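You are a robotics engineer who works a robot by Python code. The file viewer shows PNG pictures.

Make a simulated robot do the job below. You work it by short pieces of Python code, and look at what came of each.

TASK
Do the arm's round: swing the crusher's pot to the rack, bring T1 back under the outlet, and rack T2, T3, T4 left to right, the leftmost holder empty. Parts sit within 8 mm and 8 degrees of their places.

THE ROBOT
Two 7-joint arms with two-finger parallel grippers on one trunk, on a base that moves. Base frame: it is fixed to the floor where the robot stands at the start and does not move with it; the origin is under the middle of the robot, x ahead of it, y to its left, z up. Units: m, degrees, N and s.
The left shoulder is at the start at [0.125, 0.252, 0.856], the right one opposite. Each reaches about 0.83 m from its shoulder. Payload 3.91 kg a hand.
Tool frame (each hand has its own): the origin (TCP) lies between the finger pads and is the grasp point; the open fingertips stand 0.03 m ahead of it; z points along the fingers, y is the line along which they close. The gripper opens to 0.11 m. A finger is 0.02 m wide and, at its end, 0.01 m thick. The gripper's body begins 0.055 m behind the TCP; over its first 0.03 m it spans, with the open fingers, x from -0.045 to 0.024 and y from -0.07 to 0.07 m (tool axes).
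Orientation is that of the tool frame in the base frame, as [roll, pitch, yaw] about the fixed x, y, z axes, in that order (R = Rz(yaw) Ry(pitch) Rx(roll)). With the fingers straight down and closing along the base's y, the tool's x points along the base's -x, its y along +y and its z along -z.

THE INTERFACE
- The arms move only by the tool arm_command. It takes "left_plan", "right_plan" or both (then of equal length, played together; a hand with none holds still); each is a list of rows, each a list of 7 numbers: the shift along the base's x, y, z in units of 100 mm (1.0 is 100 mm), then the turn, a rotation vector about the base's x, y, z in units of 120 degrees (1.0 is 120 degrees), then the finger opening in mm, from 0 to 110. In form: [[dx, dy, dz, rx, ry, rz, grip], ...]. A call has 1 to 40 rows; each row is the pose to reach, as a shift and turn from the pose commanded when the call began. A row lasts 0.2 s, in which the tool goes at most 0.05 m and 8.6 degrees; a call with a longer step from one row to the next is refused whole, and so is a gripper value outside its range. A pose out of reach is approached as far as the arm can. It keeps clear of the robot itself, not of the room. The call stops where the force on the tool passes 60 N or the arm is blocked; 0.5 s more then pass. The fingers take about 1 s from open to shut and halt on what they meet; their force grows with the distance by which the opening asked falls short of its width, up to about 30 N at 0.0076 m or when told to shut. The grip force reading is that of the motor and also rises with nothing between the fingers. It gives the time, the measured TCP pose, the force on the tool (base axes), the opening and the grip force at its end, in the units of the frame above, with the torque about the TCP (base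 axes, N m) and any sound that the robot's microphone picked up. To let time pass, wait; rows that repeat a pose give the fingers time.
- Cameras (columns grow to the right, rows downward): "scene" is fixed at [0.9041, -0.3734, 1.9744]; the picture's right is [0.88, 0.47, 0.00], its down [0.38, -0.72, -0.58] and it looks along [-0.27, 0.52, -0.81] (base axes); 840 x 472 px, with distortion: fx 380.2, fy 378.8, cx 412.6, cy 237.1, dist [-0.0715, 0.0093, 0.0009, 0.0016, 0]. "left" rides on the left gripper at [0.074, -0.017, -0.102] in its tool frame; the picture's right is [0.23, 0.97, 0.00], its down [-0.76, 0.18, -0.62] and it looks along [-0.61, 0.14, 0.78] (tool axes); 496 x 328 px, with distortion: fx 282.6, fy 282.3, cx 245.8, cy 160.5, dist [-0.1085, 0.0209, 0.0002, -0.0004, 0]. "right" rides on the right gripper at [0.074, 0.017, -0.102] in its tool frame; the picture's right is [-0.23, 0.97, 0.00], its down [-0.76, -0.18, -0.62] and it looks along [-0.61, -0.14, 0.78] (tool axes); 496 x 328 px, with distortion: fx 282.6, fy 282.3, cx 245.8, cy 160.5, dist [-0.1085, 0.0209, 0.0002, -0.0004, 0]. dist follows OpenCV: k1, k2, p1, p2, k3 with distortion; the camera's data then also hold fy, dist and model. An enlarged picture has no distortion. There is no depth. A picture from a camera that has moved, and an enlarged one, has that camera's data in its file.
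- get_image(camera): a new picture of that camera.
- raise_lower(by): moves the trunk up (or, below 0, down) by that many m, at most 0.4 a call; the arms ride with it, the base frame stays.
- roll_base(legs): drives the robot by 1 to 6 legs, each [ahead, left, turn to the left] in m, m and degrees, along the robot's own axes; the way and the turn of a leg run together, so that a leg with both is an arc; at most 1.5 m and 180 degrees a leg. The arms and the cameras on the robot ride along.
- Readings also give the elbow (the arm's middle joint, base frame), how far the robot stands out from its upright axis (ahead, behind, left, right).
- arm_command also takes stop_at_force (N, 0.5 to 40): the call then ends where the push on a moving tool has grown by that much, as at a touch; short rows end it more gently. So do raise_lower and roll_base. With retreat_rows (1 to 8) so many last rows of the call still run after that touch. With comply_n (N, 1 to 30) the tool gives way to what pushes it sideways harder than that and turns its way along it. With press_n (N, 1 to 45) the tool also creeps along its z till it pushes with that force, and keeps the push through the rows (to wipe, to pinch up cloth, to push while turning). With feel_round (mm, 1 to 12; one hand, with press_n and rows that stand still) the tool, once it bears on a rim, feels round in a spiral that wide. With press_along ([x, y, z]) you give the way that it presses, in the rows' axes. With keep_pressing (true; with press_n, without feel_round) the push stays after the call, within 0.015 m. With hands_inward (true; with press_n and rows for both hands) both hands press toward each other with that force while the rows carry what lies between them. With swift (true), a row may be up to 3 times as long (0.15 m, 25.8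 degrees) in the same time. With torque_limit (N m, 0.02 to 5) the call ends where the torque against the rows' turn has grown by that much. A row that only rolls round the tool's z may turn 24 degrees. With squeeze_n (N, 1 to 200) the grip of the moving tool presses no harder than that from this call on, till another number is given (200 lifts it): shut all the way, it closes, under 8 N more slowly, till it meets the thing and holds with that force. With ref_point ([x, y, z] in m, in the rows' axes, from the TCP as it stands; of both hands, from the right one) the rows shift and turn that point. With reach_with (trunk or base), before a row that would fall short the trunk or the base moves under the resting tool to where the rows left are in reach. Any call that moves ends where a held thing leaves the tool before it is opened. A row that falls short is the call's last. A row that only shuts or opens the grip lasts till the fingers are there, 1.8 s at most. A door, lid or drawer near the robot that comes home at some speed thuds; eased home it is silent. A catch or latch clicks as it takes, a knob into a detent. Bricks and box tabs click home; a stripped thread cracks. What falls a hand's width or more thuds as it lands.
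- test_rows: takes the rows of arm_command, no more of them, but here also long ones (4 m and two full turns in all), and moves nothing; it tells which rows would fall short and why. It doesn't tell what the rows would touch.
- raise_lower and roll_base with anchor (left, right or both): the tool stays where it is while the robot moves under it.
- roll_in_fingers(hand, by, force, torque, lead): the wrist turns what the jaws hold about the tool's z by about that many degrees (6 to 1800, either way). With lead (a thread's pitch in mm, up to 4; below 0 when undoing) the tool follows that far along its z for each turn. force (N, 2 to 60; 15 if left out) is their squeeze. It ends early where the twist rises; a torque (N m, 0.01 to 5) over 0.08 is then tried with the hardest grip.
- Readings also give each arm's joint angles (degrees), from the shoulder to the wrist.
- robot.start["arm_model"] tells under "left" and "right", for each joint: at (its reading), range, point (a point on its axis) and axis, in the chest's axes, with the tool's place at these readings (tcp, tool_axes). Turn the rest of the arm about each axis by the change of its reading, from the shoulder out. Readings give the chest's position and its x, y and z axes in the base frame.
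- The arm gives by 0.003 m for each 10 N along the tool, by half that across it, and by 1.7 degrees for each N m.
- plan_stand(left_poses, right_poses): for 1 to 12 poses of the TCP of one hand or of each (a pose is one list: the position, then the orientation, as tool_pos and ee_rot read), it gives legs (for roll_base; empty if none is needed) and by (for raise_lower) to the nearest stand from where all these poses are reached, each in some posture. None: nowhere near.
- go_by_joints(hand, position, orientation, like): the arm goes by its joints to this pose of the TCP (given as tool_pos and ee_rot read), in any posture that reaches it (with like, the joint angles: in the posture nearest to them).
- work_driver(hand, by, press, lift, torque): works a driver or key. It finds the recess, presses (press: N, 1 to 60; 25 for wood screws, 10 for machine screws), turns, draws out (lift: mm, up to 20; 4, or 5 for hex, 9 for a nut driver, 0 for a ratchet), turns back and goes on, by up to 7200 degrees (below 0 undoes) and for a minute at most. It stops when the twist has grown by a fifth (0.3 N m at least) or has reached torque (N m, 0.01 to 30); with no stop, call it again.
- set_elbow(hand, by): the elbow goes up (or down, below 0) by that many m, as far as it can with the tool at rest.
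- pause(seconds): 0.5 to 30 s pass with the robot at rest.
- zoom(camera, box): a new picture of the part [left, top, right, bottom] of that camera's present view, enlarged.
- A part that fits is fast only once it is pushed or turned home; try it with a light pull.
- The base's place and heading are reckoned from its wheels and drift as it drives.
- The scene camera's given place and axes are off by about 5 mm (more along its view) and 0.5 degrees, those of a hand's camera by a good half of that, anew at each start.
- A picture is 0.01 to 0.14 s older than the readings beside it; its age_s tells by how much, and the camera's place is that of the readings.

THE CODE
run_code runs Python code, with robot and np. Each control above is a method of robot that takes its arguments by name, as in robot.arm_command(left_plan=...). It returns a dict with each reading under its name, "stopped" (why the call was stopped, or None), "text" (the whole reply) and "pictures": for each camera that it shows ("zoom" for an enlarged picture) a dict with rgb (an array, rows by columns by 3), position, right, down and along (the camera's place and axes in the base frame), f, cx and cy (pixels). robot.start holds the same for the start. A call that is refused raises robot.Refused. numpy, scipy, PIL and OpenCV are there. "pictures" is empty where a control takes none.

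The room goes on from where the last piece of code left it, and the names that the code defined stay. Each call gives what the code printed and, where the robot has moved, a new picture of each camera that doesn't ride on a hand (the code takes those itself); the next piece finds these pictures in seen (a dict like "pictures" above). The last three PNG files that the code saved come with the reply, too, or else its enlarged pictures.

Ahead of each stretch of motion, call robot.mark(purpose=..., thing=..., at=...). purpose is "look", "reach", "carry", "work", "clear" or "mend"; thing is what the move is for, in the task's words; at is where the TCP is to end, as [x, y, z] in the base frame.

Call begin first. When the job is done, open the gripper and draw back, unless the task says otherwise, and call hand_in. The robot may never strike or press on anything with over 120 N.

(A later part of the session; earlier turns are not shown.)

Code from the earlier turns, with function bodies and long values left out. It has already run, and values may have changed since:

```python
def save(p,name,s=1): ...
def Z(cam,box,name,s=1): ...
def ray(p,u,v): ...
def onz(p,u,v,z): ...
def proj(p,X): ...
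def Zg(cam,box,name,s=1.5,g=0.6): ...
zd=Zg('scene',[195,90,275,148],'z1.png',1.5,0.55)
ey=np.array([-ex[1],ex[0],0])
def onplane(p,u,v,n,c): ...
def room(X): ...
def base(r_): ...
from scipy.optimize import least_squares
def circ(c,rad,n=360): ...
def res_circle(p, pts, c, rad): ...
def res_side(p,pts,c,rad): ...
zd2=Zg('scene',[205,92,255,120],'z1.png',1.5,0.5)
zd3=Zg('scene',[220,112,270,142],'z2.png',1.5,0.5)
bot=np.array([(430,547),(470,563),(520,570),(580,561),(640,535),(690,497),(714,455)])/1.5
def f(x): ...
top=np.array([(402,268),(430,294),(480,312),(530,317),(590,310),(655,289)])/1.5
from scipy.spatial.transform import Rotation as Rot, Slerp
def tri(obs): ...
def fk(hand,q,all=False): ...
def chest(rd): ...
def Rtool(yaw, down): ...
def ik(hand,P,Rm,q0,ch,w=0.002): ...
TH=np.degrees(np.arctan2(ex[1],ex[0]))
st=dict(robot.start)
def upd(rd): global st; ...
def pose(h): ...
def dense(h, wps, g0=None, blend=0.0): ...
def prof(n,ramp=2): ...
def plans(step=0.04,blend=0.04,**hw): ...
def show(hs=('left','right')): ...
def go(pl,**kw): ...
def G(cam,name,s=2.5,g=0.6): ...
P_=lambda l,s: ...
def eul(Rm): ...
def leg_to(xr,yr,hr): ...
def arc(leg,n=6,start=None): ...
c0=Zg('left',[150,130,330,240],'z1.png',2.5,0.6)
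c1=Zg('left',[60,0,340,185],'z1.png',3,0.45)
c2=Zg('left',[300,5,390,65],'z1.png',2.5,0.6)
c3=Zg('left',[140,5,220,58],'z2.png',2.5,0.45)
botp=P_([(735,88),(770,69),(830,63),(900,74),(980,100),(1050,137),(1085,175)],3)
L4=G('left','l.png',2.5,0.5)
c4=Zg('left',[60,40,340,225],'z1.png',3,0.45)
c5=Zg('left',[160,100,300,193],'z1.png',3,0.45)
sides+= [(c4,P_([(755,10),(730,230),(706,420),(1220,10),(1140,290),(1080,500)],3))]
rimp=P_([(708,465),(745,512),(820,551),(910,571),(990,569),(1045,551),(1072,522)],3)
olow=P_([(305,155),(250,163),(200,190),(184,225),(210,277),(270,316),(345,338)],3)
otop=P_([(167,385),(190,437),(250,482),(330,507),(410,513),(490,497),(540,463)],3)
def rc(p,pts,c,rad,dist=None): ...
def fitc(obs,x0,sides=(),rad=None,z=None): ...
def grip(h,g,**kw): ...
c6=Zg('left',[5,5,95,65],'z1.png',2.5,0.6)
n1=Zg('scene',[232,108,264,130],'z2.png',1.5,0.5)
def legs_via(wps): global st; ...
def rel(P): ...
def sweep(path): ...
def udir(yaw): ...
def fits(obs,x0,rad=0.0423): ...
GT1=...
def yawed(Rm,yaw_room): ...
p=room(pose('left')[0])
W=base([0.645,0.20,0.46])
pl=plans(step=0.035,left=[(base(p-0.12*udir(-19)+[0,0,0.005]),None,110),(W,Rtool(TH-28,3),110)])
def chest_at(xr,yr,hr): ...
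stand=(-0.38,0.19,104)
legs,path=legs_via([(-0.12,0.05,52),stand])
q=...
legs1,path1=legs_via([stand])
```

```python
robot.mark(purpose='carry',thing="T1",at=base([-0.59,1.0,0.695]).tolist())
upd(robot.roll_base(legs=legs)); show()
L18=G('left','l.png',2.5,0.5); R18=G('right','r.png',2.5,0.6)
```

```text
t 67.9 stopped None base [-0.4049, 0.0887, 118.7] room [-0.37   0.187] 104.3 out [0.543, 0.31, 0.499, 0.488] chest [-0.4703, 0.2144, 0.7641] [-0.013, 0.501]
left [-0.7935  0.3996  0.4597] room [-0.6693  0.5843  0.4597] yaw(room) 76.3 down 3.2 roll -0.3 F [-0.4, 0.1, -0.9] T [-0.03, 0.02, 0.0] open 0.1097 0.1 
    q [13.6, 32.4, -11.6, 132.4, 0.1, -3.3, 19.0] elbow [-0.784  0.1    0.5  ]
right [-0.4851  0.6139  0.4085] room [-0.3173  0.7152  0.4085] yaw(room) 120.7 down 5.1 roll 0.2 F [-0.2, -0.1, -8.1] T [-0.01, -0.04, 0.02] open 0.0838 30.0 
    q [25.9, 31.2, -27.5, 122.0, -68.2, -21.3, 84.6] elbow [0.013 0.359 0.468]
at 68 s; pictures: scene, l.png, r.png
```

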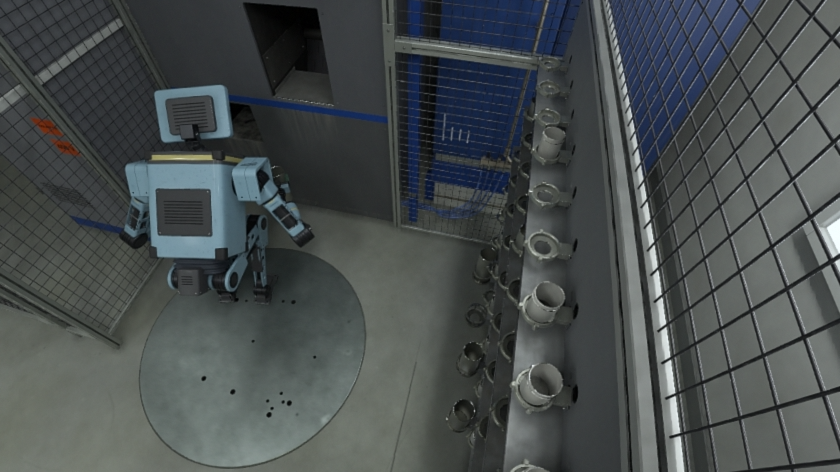

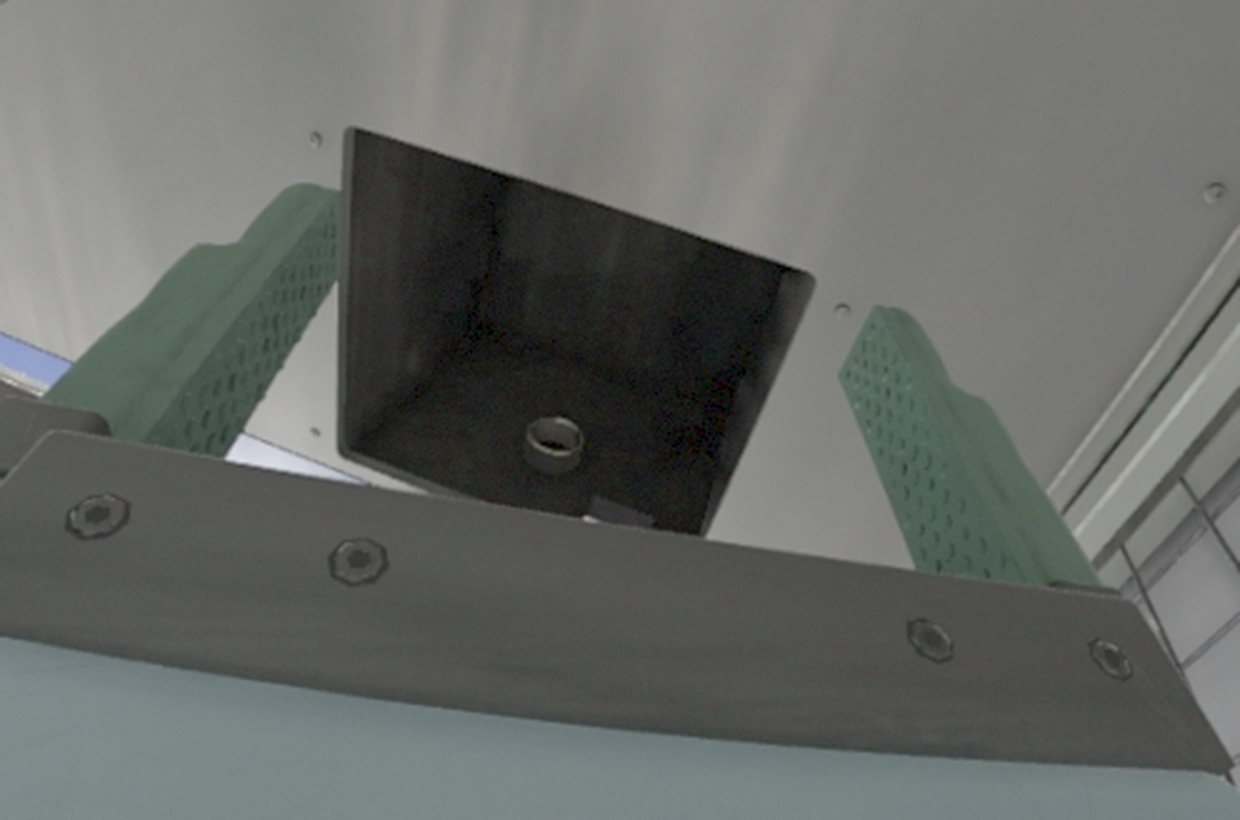

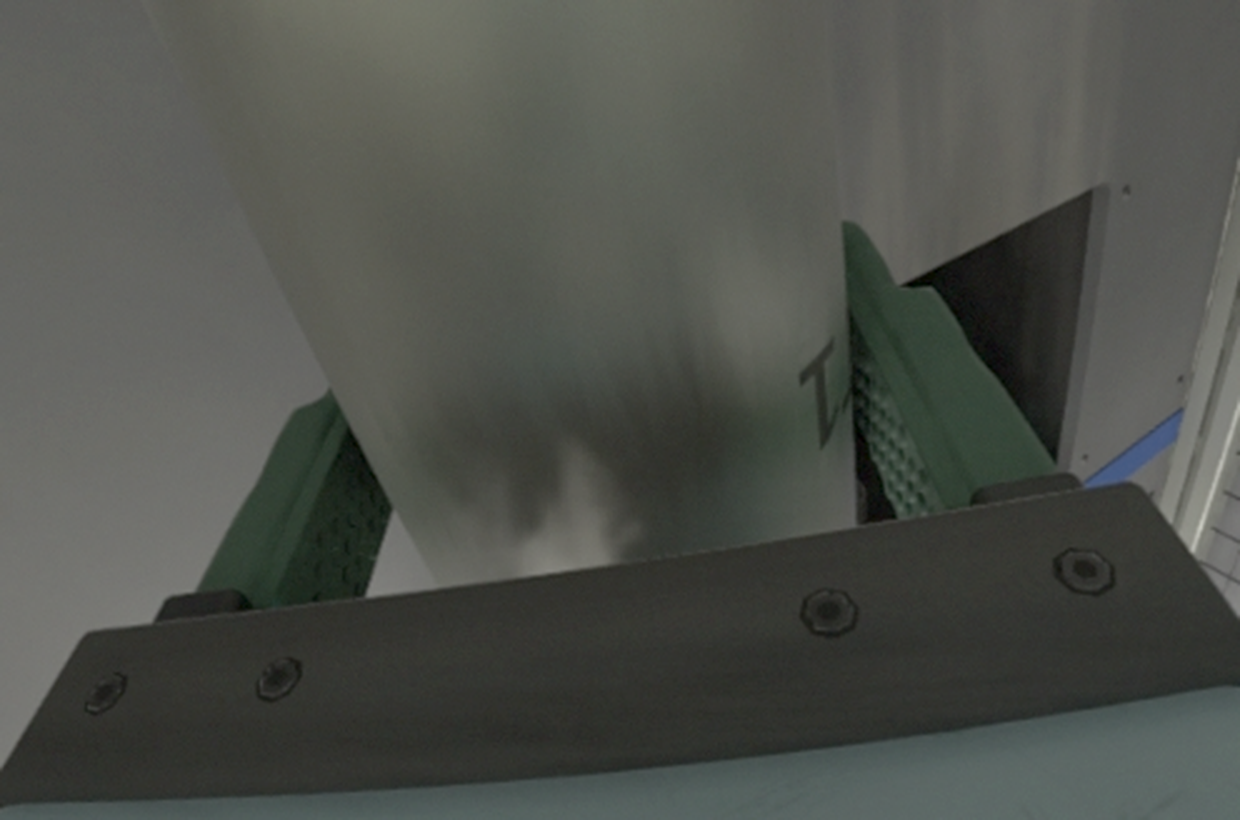

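```python
def patches(lst,name,g=0.55,half=(42,28),s=1.5):
    zs=[];ims=[]
    for cam,u,v in lst:
        W_,H_=(496,328) if cam!='scene' else (840,472)
        u=min(max(u,half[0]),W_-half[0]); v=min(max(v,half[1]),H_-half[1])
        z=robot.zoom(camera=cam,box=[u-half[0],v-half[1],u+half[0],v+half[1]])['pictures']['zoom']; zs.append(z)
        im=np.zeros((330,500,3),np.uint8); a=(255*(np.asarray(z['rgb'])/255.)**g).astype(np.uint8)[:330,:500]; im[:a.shape[0],:a.shape[1]]=a; ims.append(im)
    while len(ims)%2: ims.append(np.zeros((330,500,3),np.uint8))
    save({'rgb':np.vstack([np.hstack(ims[i:i+2]) for i in range(0,len(ims),2)])},name,s); return zs
pa=patches([('left',126,56),('left',337,124),('left',126,173),('left',222,177)],'z1.png')
pb=patches([('right',450,76),('right',434,183)],'z2.png')
save({'rgb':(255*(np.asarray(pa[3]['rgb'])/255.)**0.45).astype(np.uint8)},'z3.png',3)
```

```text
at 68 s; pictures: z1.png, z2.png, z3.png
```

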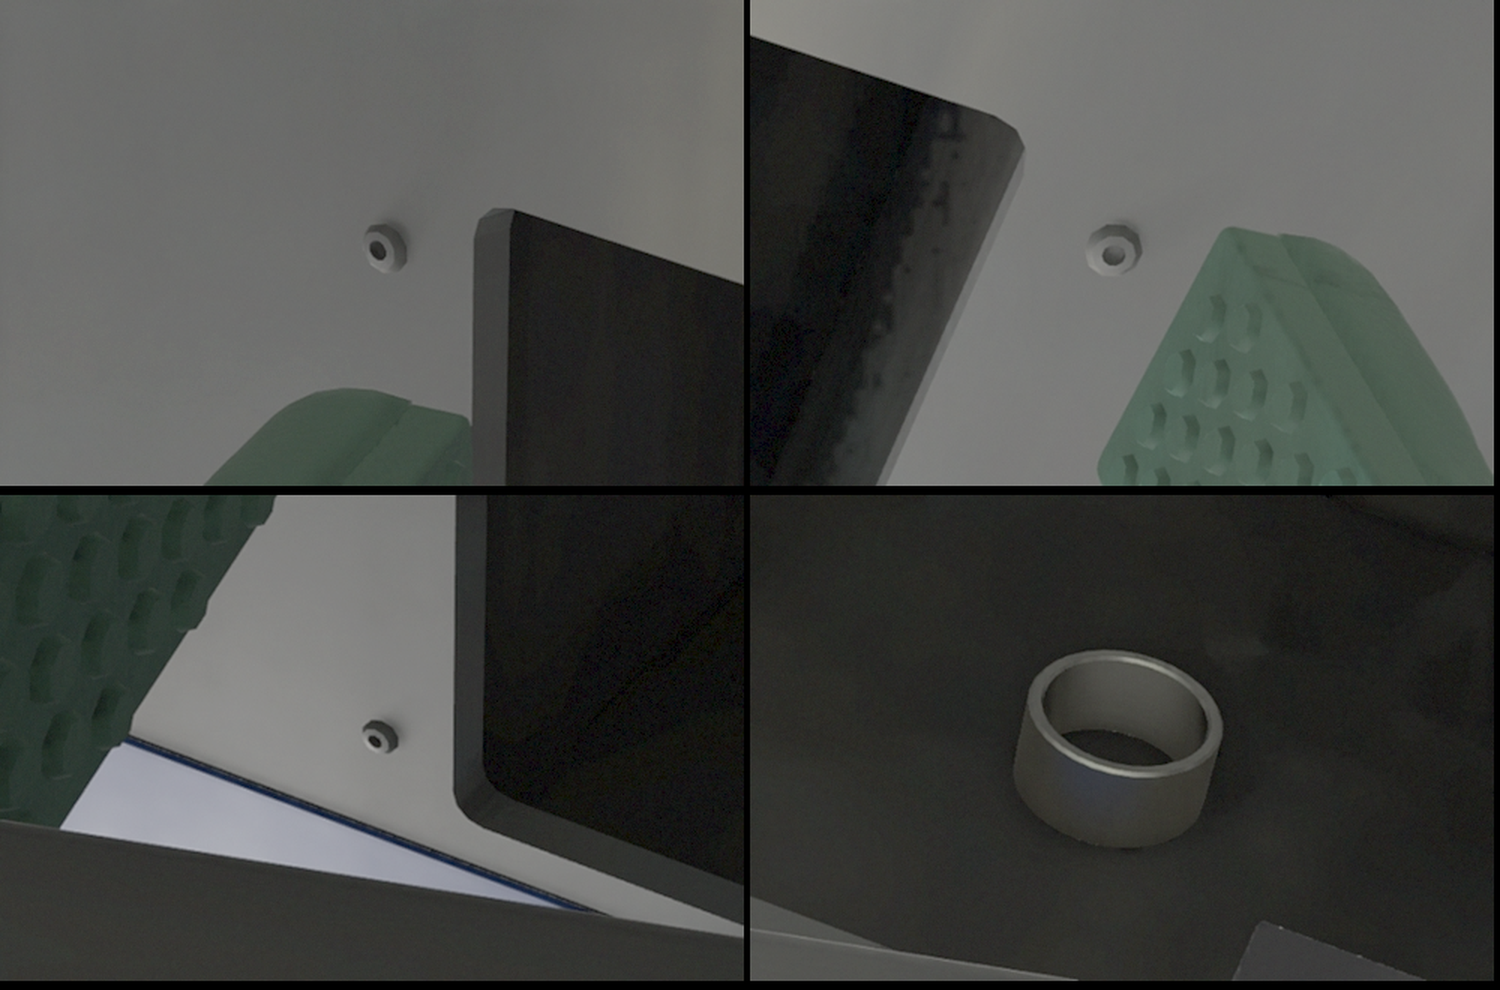

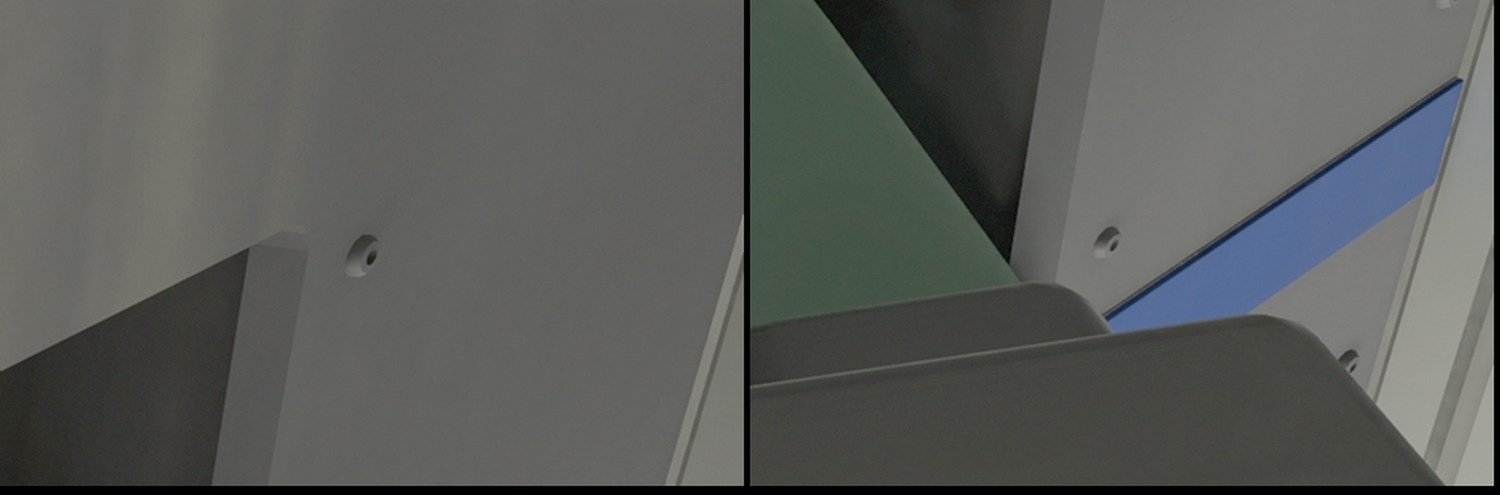

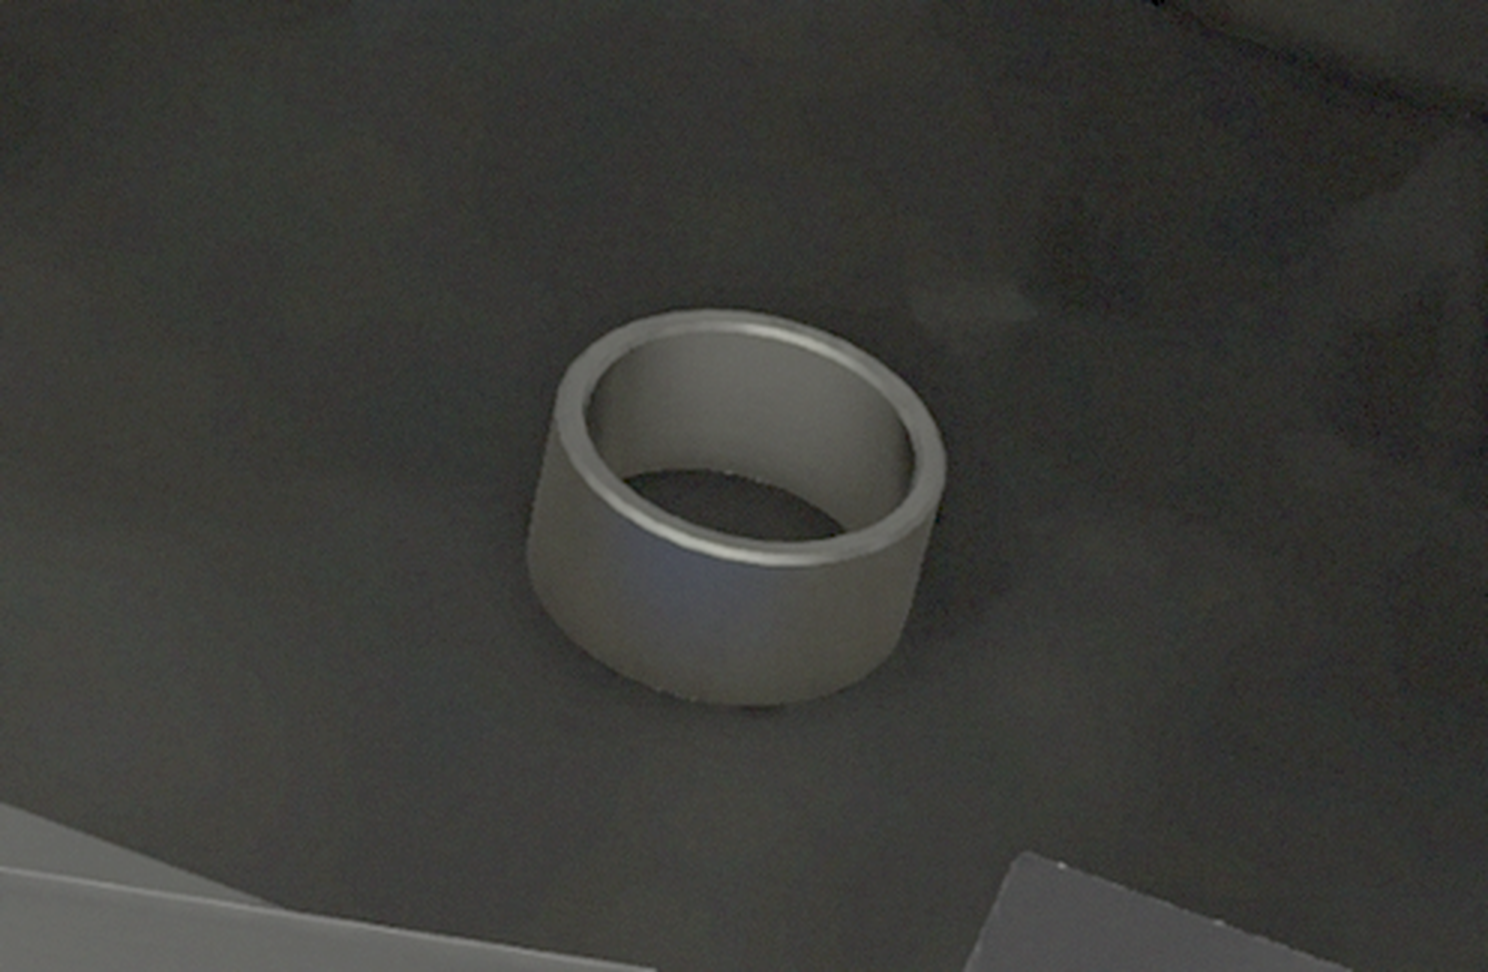

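```python
def cam_adj(p,b):
    M=np.array([p['right'],p['down'],p['along']]).T; M2=M@Rot.from_rotvec(b[:3]).as_matrix()
    q={k:v for k,v in p.items() if k!='rgb'}; q.update(right=M2[:,0],down=M2[:,1],along=M2[:,2],position=np.array(p['position'])+M@b[3:6]); return q
names=dict(v1=[-0.587,0.855,0.02],v2=[-0.58,0.87,0.0],sc=[-0.611,0.882,0],bl=[0]*6,br=[0]*6,bs=[0]*6,riv=[0.165,0.54,0.77],out=[0,0.12,0.785,0.81,0.026],arc=[0,0.125,0.056],fl=[0.526],t3=[-0.042,0.065,0.752])
idx={};x0=[]
for k,v in names.items(): idx[k]=slice(len(x0),len(x0)+len(v)); x0+=v
x0=np.array(x0,float)
def N2B(fr,P):
    c,s_=np.cos(fr[2]),np.sin(fr[2]); return base([fr[0]+c*P[0]-s_*P[1],fr[1]+s_*P[0]+c*P[1],P[2]])
RV=[('v1','bl',c0,'BL',1096/2.5,519/2.5),('v1','bl',c2,'BL',711/2.5,550/2.5),('v1','bl',c4,'TL',1454/3,791/3),('v1','bl',L4,'TR',22/2.5,326/2.5),('v1','bl',c6,'BR',261/2.5,335/2.5),
('v2','bl',pa[0],'BR',378/1.5,250/1.5),('v2','bl',pa[1],'BL',(1113-750)/1.5,256/1.5),('v2','bl',pa[2],'TR',375/1.5,(741-495)/1.5),('v2','br',pb[0],'BL',371/1.5,258/1.5),('v2','br',pb[1],'TL',(1114-750)/1.5,245/1.5)]+[('sc','bs',zd,n,u/1.5,v/1.5) for n,u,v in [('TL',213,135),('TR',856,241),('BL',423,538),('BR',1016,640)]]
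o2low=P_([(556,410),(585,350),(650,316),(720,309),(820,332),(905,385),(946,465),(915,528),(850,558),(780,566),(680,545),(595,485)],3)
o2top=P_([(528,565),(555,622),(620,672),(690,697),(760,706),(840,690),(895,645)],3)
arc1=P_([(398,294),(500,353),(600,405),(680,437),(745,461)],2.5); arcn=P_([(588,467),(640,437),(700,416),(750,408),(800,406)],1.5)
def resid(x):
    g=lambda k:x[idx[k]]; o=[]; w,z1,z2=g('riv'); RP=dict(BL=[-w,0,z1],BR=[w,0,z1],TL=[-w,0,z2],TR=[w,0,z2])
    for fr,b,p,n,u,v in RV:
        sg=0.0004 if fr=='sc' else 0.0015
        o+=list((proj(cam_adj(p,g(b)),N2B(g(fr),RP[n]))[0]-[u,v])/p['f']/sg)
    ox,oy,oz,ot,r_=g('out'); ax,ay,ar=g('arc'); fl=g('fl')[0]; tx,ty,tz=g('t3')
    for fr,b,p,pts,c,rad in [('v1','bl',c5,olow,[ox,oy,oz],r_),('v1','bl',c5,otop,[ox,oy,ot],r_),('v2','bl',pa[3],o2low,[ox,oy,oz],r_),('v2','bl',pa[3],o2top,[ox,oy,ot],r_),
        ('v1','bl',c3,arc1,[ax,ay,fl],ar),('sc','bs',n1,arcn,[ax,ay,fl],ar),('v1','bl',c1,botp,[tx,ty,fl+0.002],0.0418),('sc','bs',zd3,bot,[tx,ty,fl+0.002],0.0418),('v1','bl',c4,rimp,[tx,ty,tz],0.0427),('sc','bs',zd2,top,[tx,ty,tz],0.0427)]:
        o+=list(np.array(rc(cam_adj(p,g(b)),pts,N2B(g(fr),c),rad,1.0))/(0.0006 if fr=='sc' else 0.0025))
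    for p,pts in sides: o+=list(np.array(res_side(cam_adj(p,g('bl')),pts,N2B(g('v1'),[tx,ty,0]),0.0424))/0.001)
    for b,sr,sp in (('bl',0.3,0.003),('br',0.3,0.003),('bs',0.5,0.007)): o+=list(g(b)[:3]/np.radians(sr))+list(g(b)[3:]/sp)
    return np.array(o)
sol=least_squares(resid,x0,method='lm'); X=sol.x; sig=np.sqrt(np.diag(np.linalg.inv(sol.jac.T@sol.jac)))
print('rms',np.sqrt(np.mean(sol.fun**2)),np.abs(sol.fun).max())
for k in idx: print(k,X[idx[k]],'+-',sig[idx[k]])
print('outlet now',room(N2B(X[idx['v2']],X[idx['out']][:3])))
```

```text
rms 0.4477474061910495 2.0453974349764428
v1 [-0.5861  0.86    0.0262] +- [0.0027 0.001  0.0048]
v2 [-0.5949  0.8542  0.035 ] +- [0.0028 0.0014 0.0061]
sc [-0.5866  0.8606 -0.0022] +- [0.0156 0.0158 0.0095]
bl [ 0.001  -0.0029  0.001  -0.0012  0.0001  0.003 ] +- [0.0025 0.0033 0.002  0.0026 0.0017 0.0012]
br [ 0.0013 -0.0006 -0.0026 -0.0005 -0.0012  0.0007] +- [0.0037 0.0036 0.0038 0.0024 0.0023 0.0023]
bs [-0.003   0.0038 -0.0027 -0.      0.0021  0.0029] +- [0.0031 0.0054 0.0072 0.007  0.0065 0.0059]
riv [0.163  0.5418 0.771 ] +- [0.0006 0.0016 0.0017]
out [0.0007 0.1305 0.794  0.819  0.0262] +- [0.0008 0.0039 0.0027 0.0029 0.0004]
arc [-0.0005  0.1257  0.0542] +- [0.0015 0.0031 0.0021]
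fl [0.5267] +- [0.0017]
t3 [-0.0394  0.0626  0.7557] +- [0.0004 0.0006 0.0017]
outlet now [-0.5987  0.9847  0.794 ]
at 68 s; pictures: none, as the robot has not moved
```

```python
OUT=np.array([-0.599,0.983,0.706]); Rr=yawed(GT1[1],106)
W=base(OUT-0.205*udir(104))
wp=[(base([-0.45,0.74,0.64]),yawed(Rr,110),0),(W,Rr,0)]
print(robot.test_rows(**plans(step=0.03,right=wp+[(base(OUT),Rr,0)]))['text'])
robot.mark(purpose='carry',thing="T1",at=base(OUT-[0,0,0.011]).tolist())
go(plans(step=0.03,blend=0.07,right=wp)); show()
L19=G('left','l.png',2.5,0.5); R19=G('right','r.png',2.5,0.6)
```

```text
every row is in reach
{"right joints allow a turn about the tool's z of": [20.0, -300.0]}
t 71.7 stopped None base [-0.4052, 0.0887, 118.7] room [-0.37   0.187] 104.3 out [0.655, 0.31, 0.499, 0.318] chest [-0.4708, 0.2144, 0.7638] [-0.013, 0.501]
left [-0.794   0.3994  0.4596] room [-0.6698  0.5842  0.4596] yaw(room) 76.4 down 3.3 roll -0.3 F [0.3, -0.7, 0.3] T [0.0, 0.0, -0.02] open 0.1097 0.0 
    q [13.6, 32.4, -11.6, 132.5, 0.1, -3.4, 19.0] elbow [-0.782  0.1    0.5  ]
right [-0.7267  0.6214  0.7059] room [-0.5494  0.7825  0.7059] yaw(room) 106.4 down 5.1 roll 0.1 F [-0.1, -0.2, -8.7] T [-0.03, -0.01, 0.02] open 0.0838 29.7 
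    q [80.0, -12.5, -46.1, 115.7, -40.5, -80.0, 32.8] elbow [-0.3    0.559  0.491]
at 72 s; pictures: scene, l.png, r.png
```

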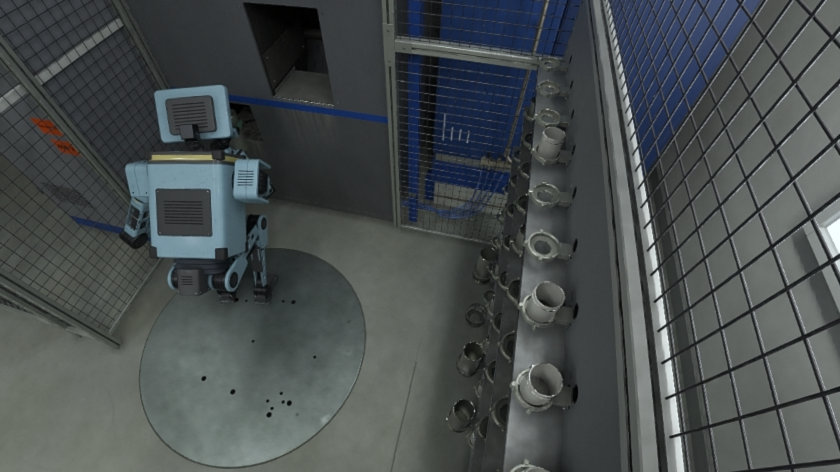

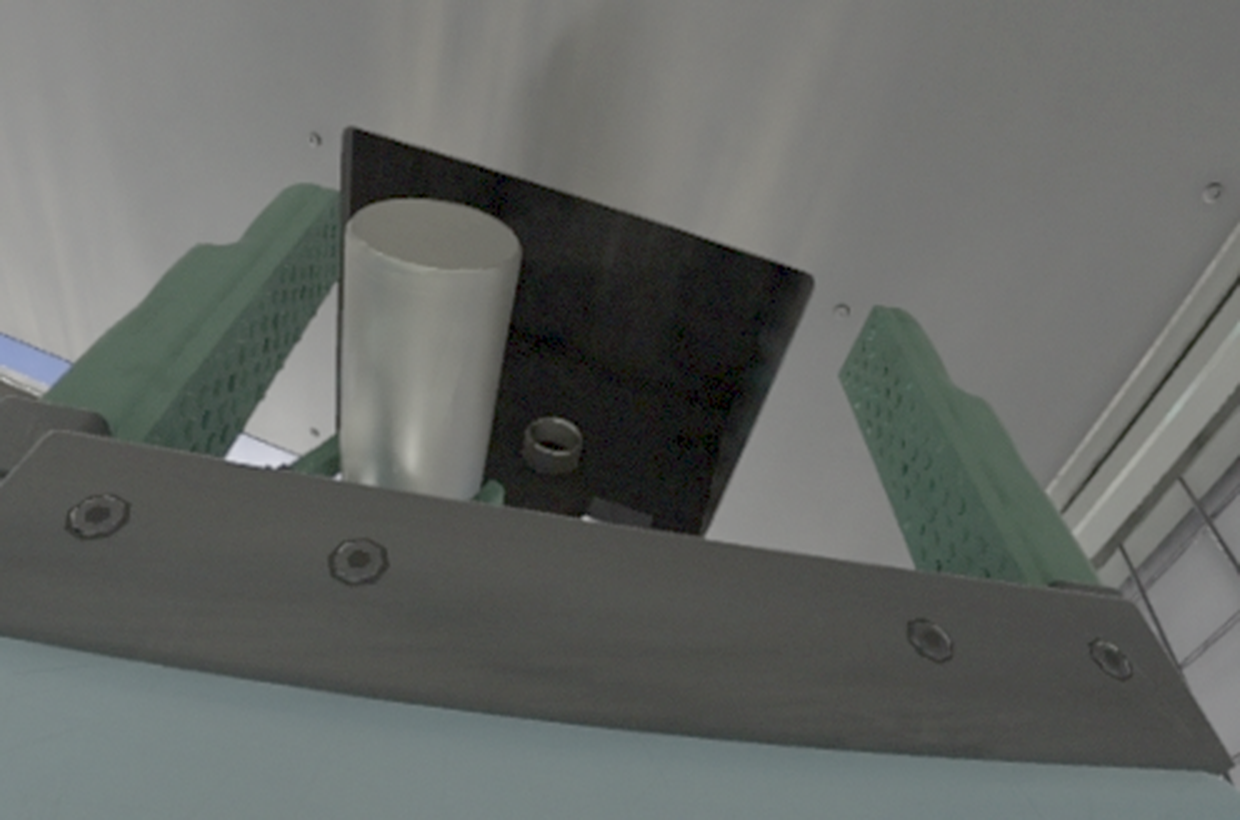

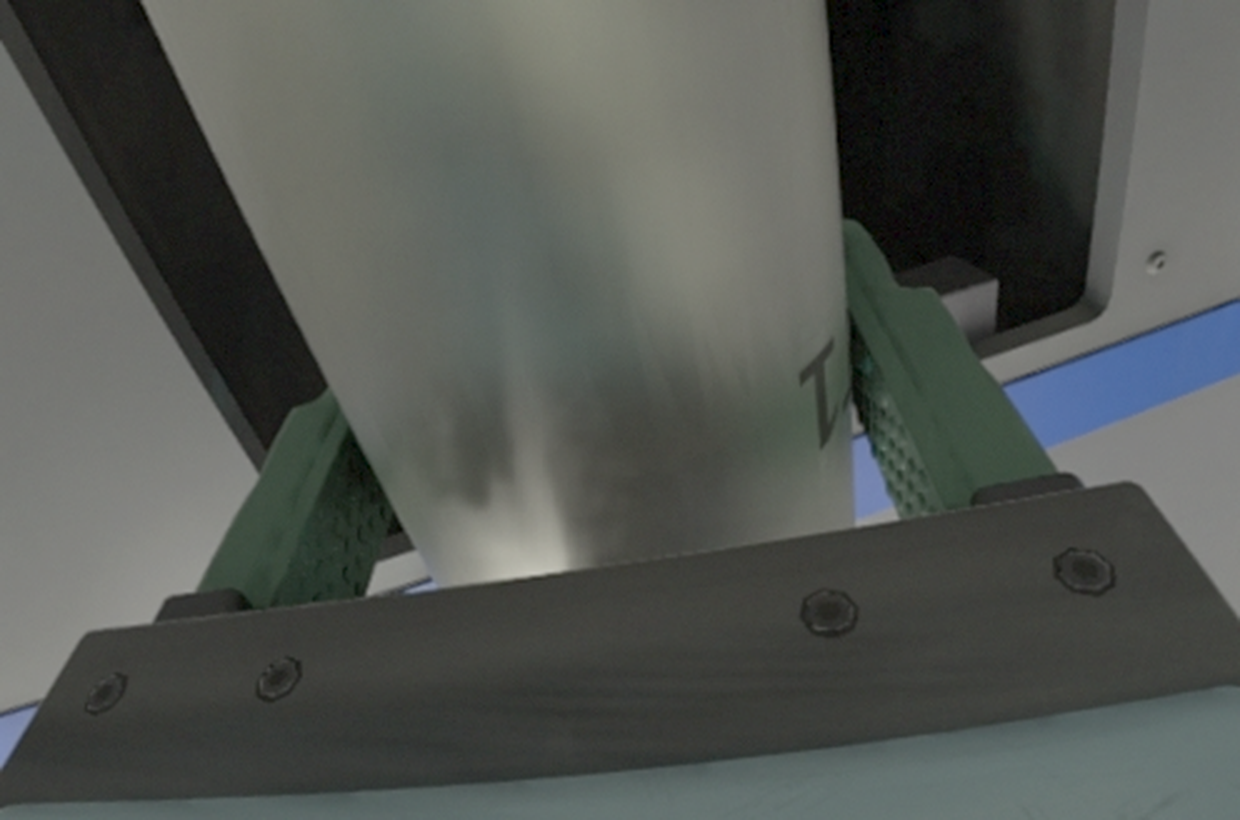

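```python
g1=Zg('left',[110,45,250,138],'z1.png',2.5,0.6)
bl,br=X[idx['bl']],X[idx['br']]
Lc=cam_adj(L19,bl); Rc=cam_adj(R19,br)
bp=P_([(347,228),(375,203),(420,198),(470,207),(510,231),(520,252),(495,267),(450,269),(400,262),(362,247)],2.5)-0.3
fitc([(Lc,bp)],[*base([-0.549,0.783,0.538]),0.041],rad=0.041)
fits([(Lc,P_([(344,260),(342,430),(519,275),(484,480)],2.5)-0.3)],[-0.549,0.783,0],rad=0.042)
o,d=ray(Lc,433/2.5-.3,233.5/2.5-.3); print('foot centre at tcp depth',room(onplane(Lc,433/2.5-.3,233.5/2.5-.3,ey,0.7825-0.005)))
print('TL rivet pred',(proj(Rc,N2B(X[idx['v2']],[-0.163,0,0.771]))+0.3)*2.5,'seen (1160,263)')
print('sill',[room(onplane(Lc,u/2.5-.3,v/2.5-.3,ey,0.857))[2] for u,v in [(500,172),(700,238)]])
print('lintel',[room(onplane(Rc,u/2.5-.3,v/2.5-.3,ey,0.853))[2] for u,v in [(985,356),(1090,320)]])
```

```text
room [-0.5498  0.7813  0.5378] r 0.0410 rms 0.0007 max 0.0012
axis [-0.5518  0.7785] max 0.0003
foot centre at tcp depth [-0.5501  0.7775  0.5374]
TL rivet pred [[1154.5454  262.5869]] seen (1160,263)
sill [np.float64(0.5264836707851093), np.float64(0.528860479189929)]
lintel [np.float64(0.787354074277413), np.float64(0.7889021869887989)]
at 72 s; pictures: z1.png
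```

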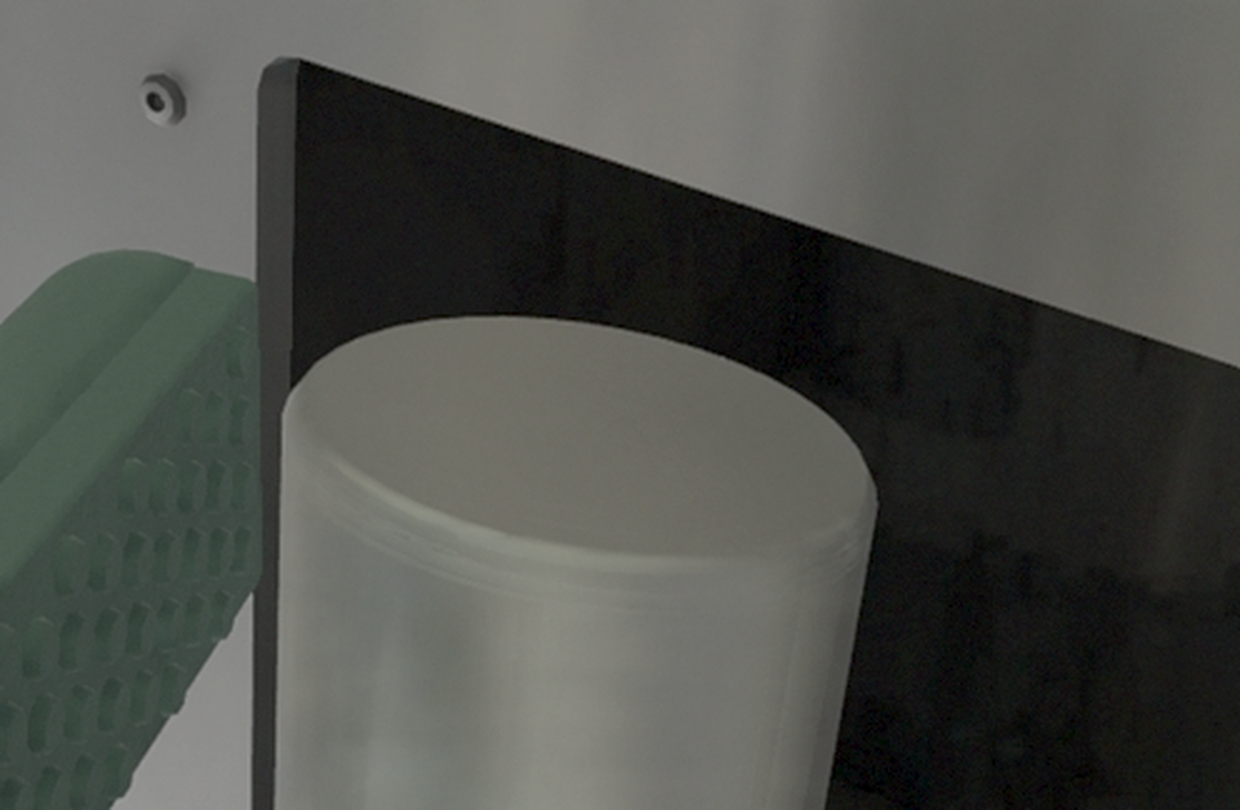

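```python
W=base([-0.599,0.984,0.707])
go(plans(step=0.018,right=[(base([-0.562,0.835,0.708]),Rr,0),(W,Rr,0)])); show(['right'])
g2=Zg('left',[130,50,350,200],'z1.png',2.5,0.5)
g3=Zg('scene',[222,100,272,145],'z2.png',1.5,0.5)
R20=G('right','r.png',2.5,0.6)
```

```text
{"right joints allow a turn about the tool's z of": [30.0, -300.0]}
t 74.9 stopped None base [-0.4052, 0.0887, 118.7] room [-0.37   0.187] 104.3 out [0.862, 0.31, 0.499, 0.318] chest [-0.4709, 0.2135, 0.7642] [-0.013, 0.501]
right [-0.8267  0.8048  0.7074] room [-0.6007  0.9851  0.7074] yaw(room) 105.8 down 5.2 roll 0.1 F [-0.7, -0.3, -7.9] T [-0.02, 0.0, -0.01] open 0.0838 30.2 
    q [103.7, -12.7, -35.0, 69.8, -30.4, -54.7, 45.9] elbow [-0.315  0.648  0.591]
at 75 s; pictures: scene, z1.png, z2.png, r.png
```

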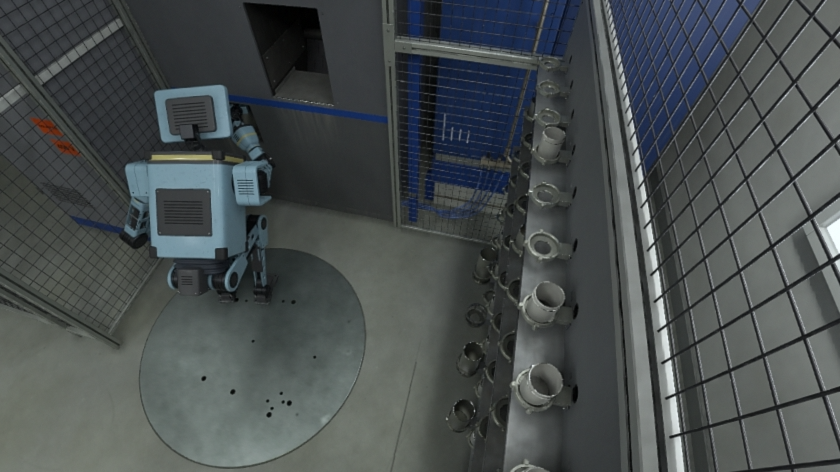

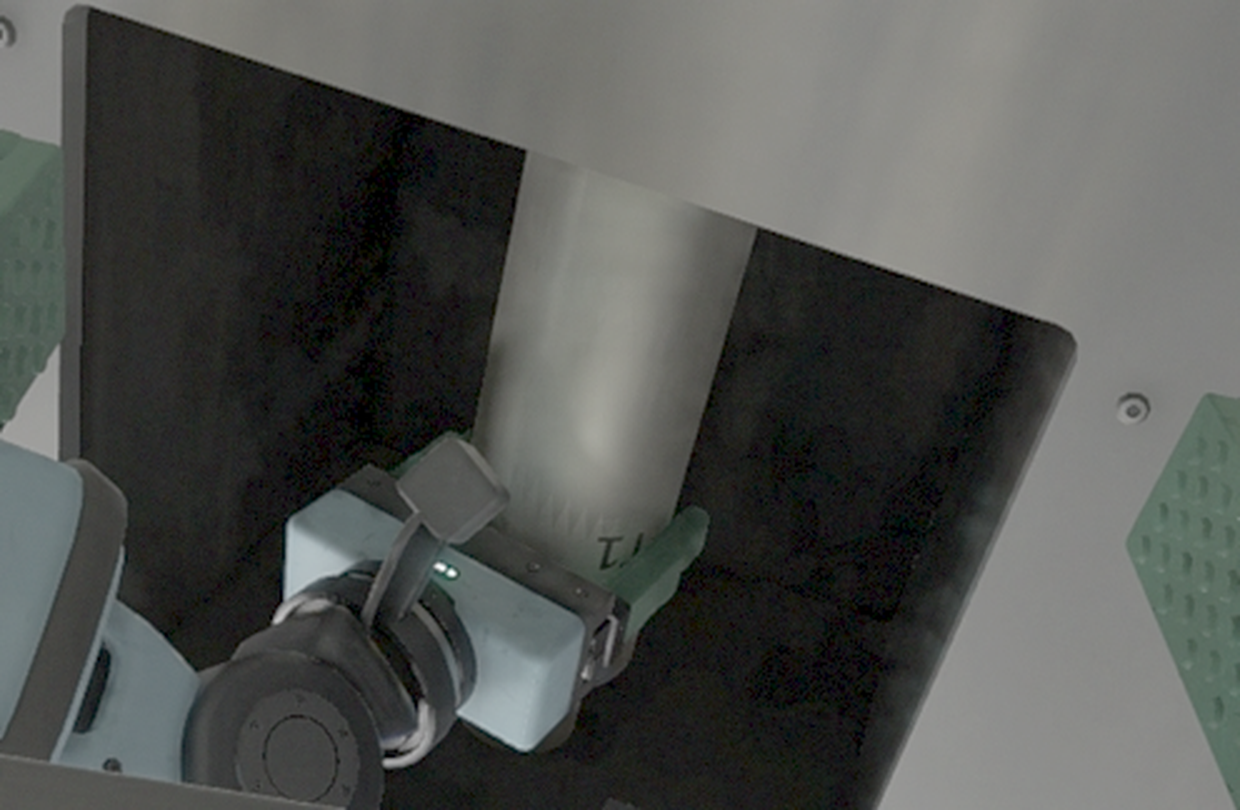

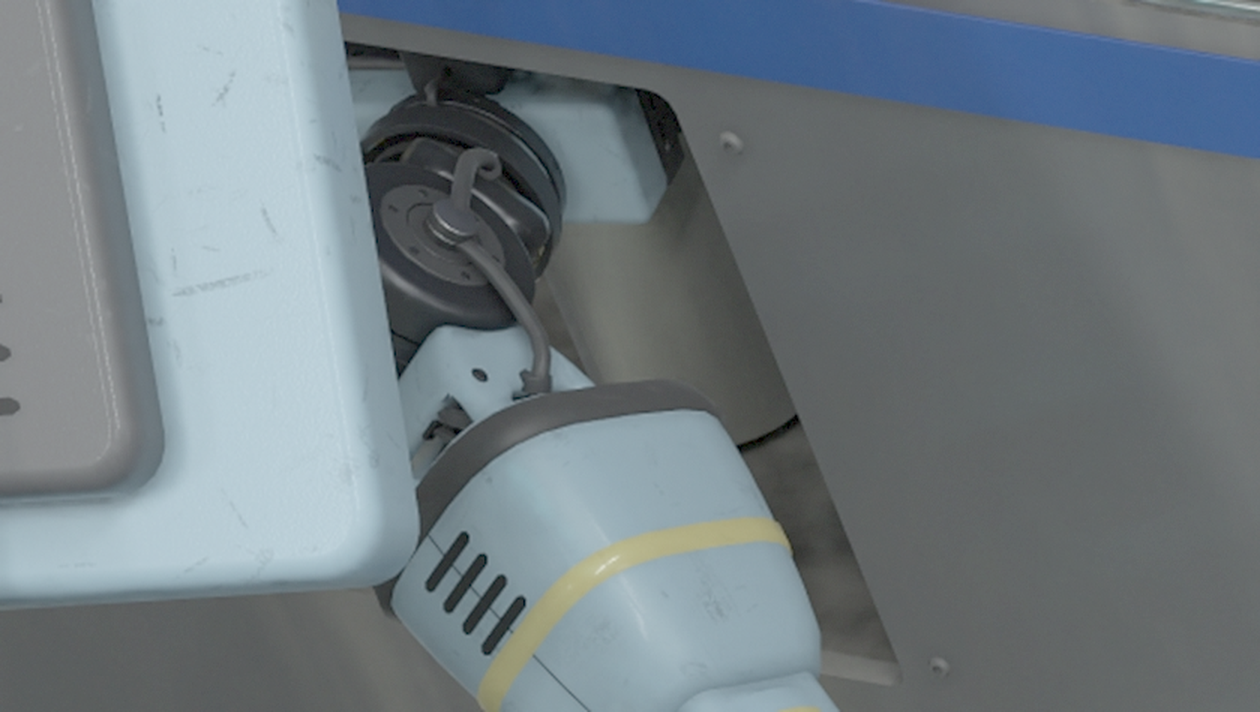

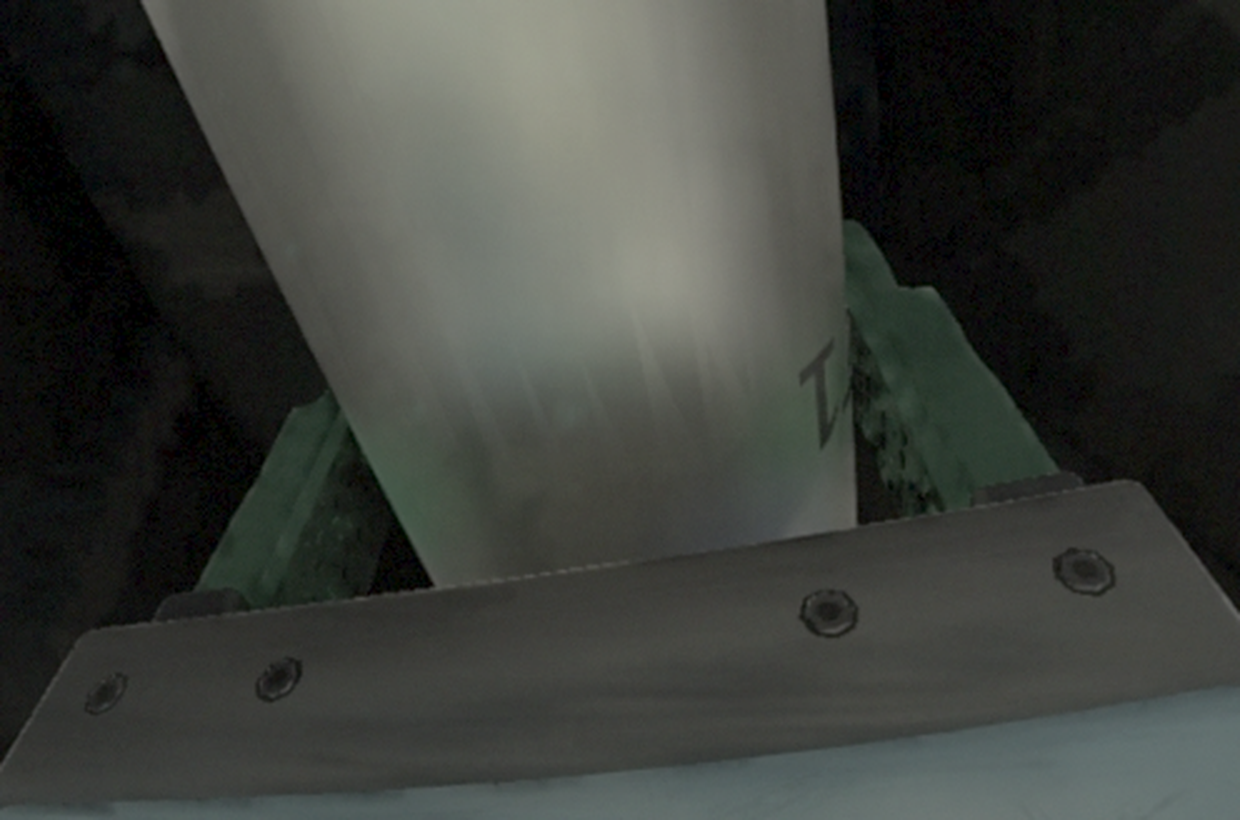

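```python
bs=X[idx['bs']]
sl=P_([(526,155),(500,295),(474,425),(757,233),(715,380),(676,510)],2.5)
def f(x,z=0.541):
    return res_side(cam_adj(g2,bl),sl,N2B(X[idx['v2']],[*x,0]),0.042)+rc(cam_adj(g3,bs),P_([(740,444),(770,432),(795,415)],1.5),N2B(X[idx['sc']],[*x,z]),0.0414)+res_side(cam_adj(g3,bs),P_([(550,288),(590,378)],1.5),N2B(X[idx['sc']],[*x,0]),0.042)
s=least_squares(f,[0.001,0.128],method='lm'); print(s.x,s.fun)
print('rivet pred',proj(cam_adj(g2,bl),N2B(X[idx['v2']],[-0.163,0,0.5418]))*2.5,'seen (1133,410)')
```

```text
[-0.0001  0.1322] [0.0011 0.0009 0.0014 0.0005 0.0008 0.0003 0.0008 0.0008 0.0009 0.0002 0.    ]
rivet pred [[1130.6643  411.4222]] seen (1133,410)
at 75 s; pictures: none, as the robot has not moved
```

```python
def settle(h,d,n=4):
    go({h+'_plan':[[*(np.array(d)*10*k/n),0,0,0,0] for k in range(1,n+1)]}); show([h])
d=base([0.0005,-0.0035,-0.008])
go({'right_plan':[[*(d*5),0,0,0,0],[*(d*10),0,0,0,0],[*((d+[0,0,-0.003])*10),0,0,0,0],[*((d+[0,0,-0.006])*10),0,0,0,0]]}); show(['right'])
g4=Zg('scene',[222,100,272,145],'z2.png',1.5,0.5)
```

```text
{"right joints allow a turn about the tool's z of": [30.0, -300.0]}
t 76.6 stopped None base [-0.4052, 0.0887, 118.7] room [-0.37   0.187] 104.3 out [0.859, 0.31, 0.499, 0.318] chest [-0.4709, 0.2135, 0.7642] [-0.013, 0.501]
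right [-0.8253  0.8028  0.6913] room [-0.5998  0.9828  0.6913] yaw(room) 105.6 down 4.9 roll 0.1 F [-0.5, -0.6, -7.7] T [-0.02, -0.01, 0.01] open 0.0838 29.9 
    q [101.7, -12.5, -35.6, 70.2, -32.8, -53.9, 47.7] elbow [-0.317  0.644  0.583]
at 77 s; pictures: scene, z2.png
```

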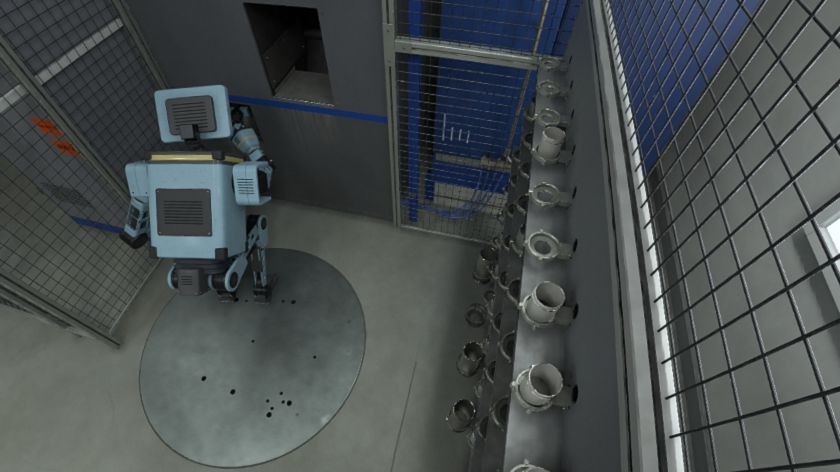

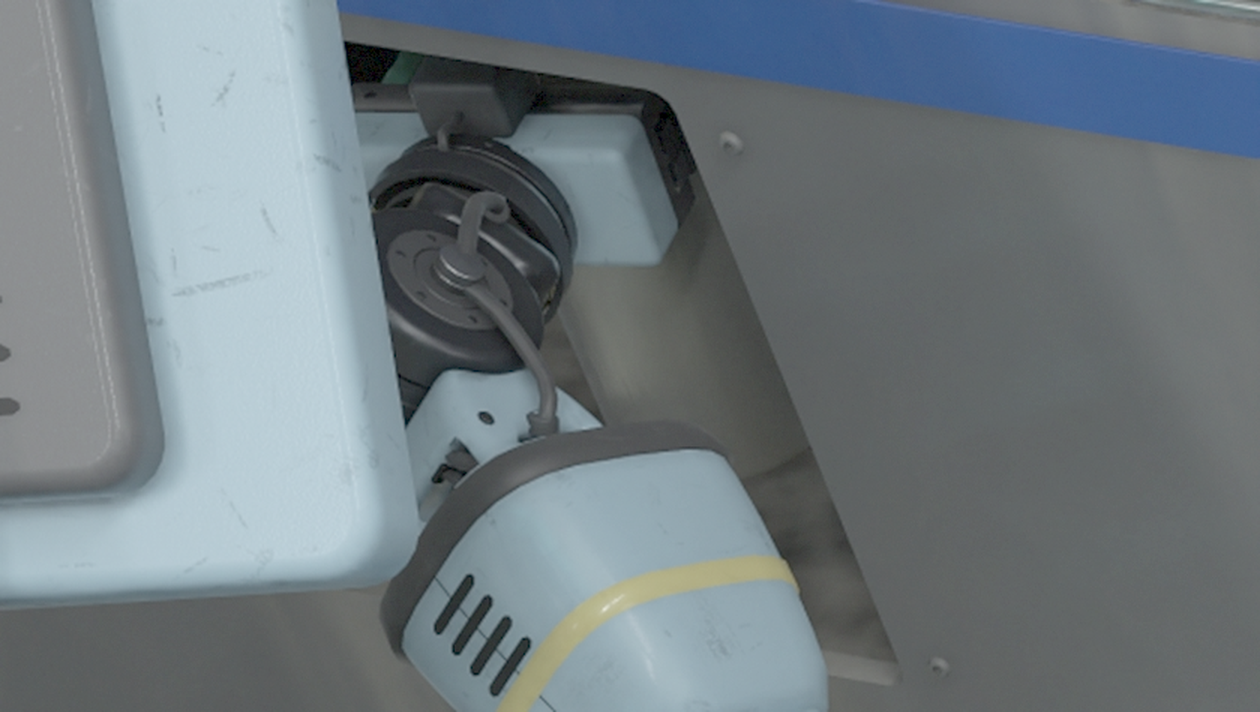

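```python
def seat(h,maxn=3):
    for i in range(maxn):
        if st[h+'_force'][2]>-3: break
        go({h+'_plan':[[0,0,-0.03,0,0,0,0]]}); print(room(pose(h)[0]),st[h+'_force'])
seat('right'); show(['right'])
g4=Zg('scene',[222,100,272,145],'z2.png',1.5,0.5)
g5=Zg('left',[130,50,350,200],'z1.png',2.5,0.5)
```

```text
{"right joints allow a turn about the tool's z of": [30.0, -300.0]}
[-0.5993  0.9819  0.6928] [-1.0, 0.3, -4.7]
{"right joints allow a turn about the tool's z of": [30.0, -300.0]}
[-0.5998  0.9818  0.6927] [-1.5, 0.5, 3.8]
t 77.4 stopped None base [-0.4052, 0.0887, 118.7] room [-0.37   0.187] 104.3 out [0.858, 0.31, 0.499, 0.318] chest [-0.4707, 0.2134, 0.7639] [-0.013, 0.501]
right [-0.825   0.8019  0.6927] room [-0.5998  0.9818  0.6927] yaw(room) 105.4 down 4.5 roll 0.0 F [-1.5, 0.5, 3.8] T [-0.08, -0.11, 0.0] open 0.0838 29.9 
    q [101.5, -12.5, -35.6, 70.3, -33.0, -53.7, 47.6] elbow [-0.313  0.641  0.577]
at 77 s; pictures: scene, z2.png, z1.png
```

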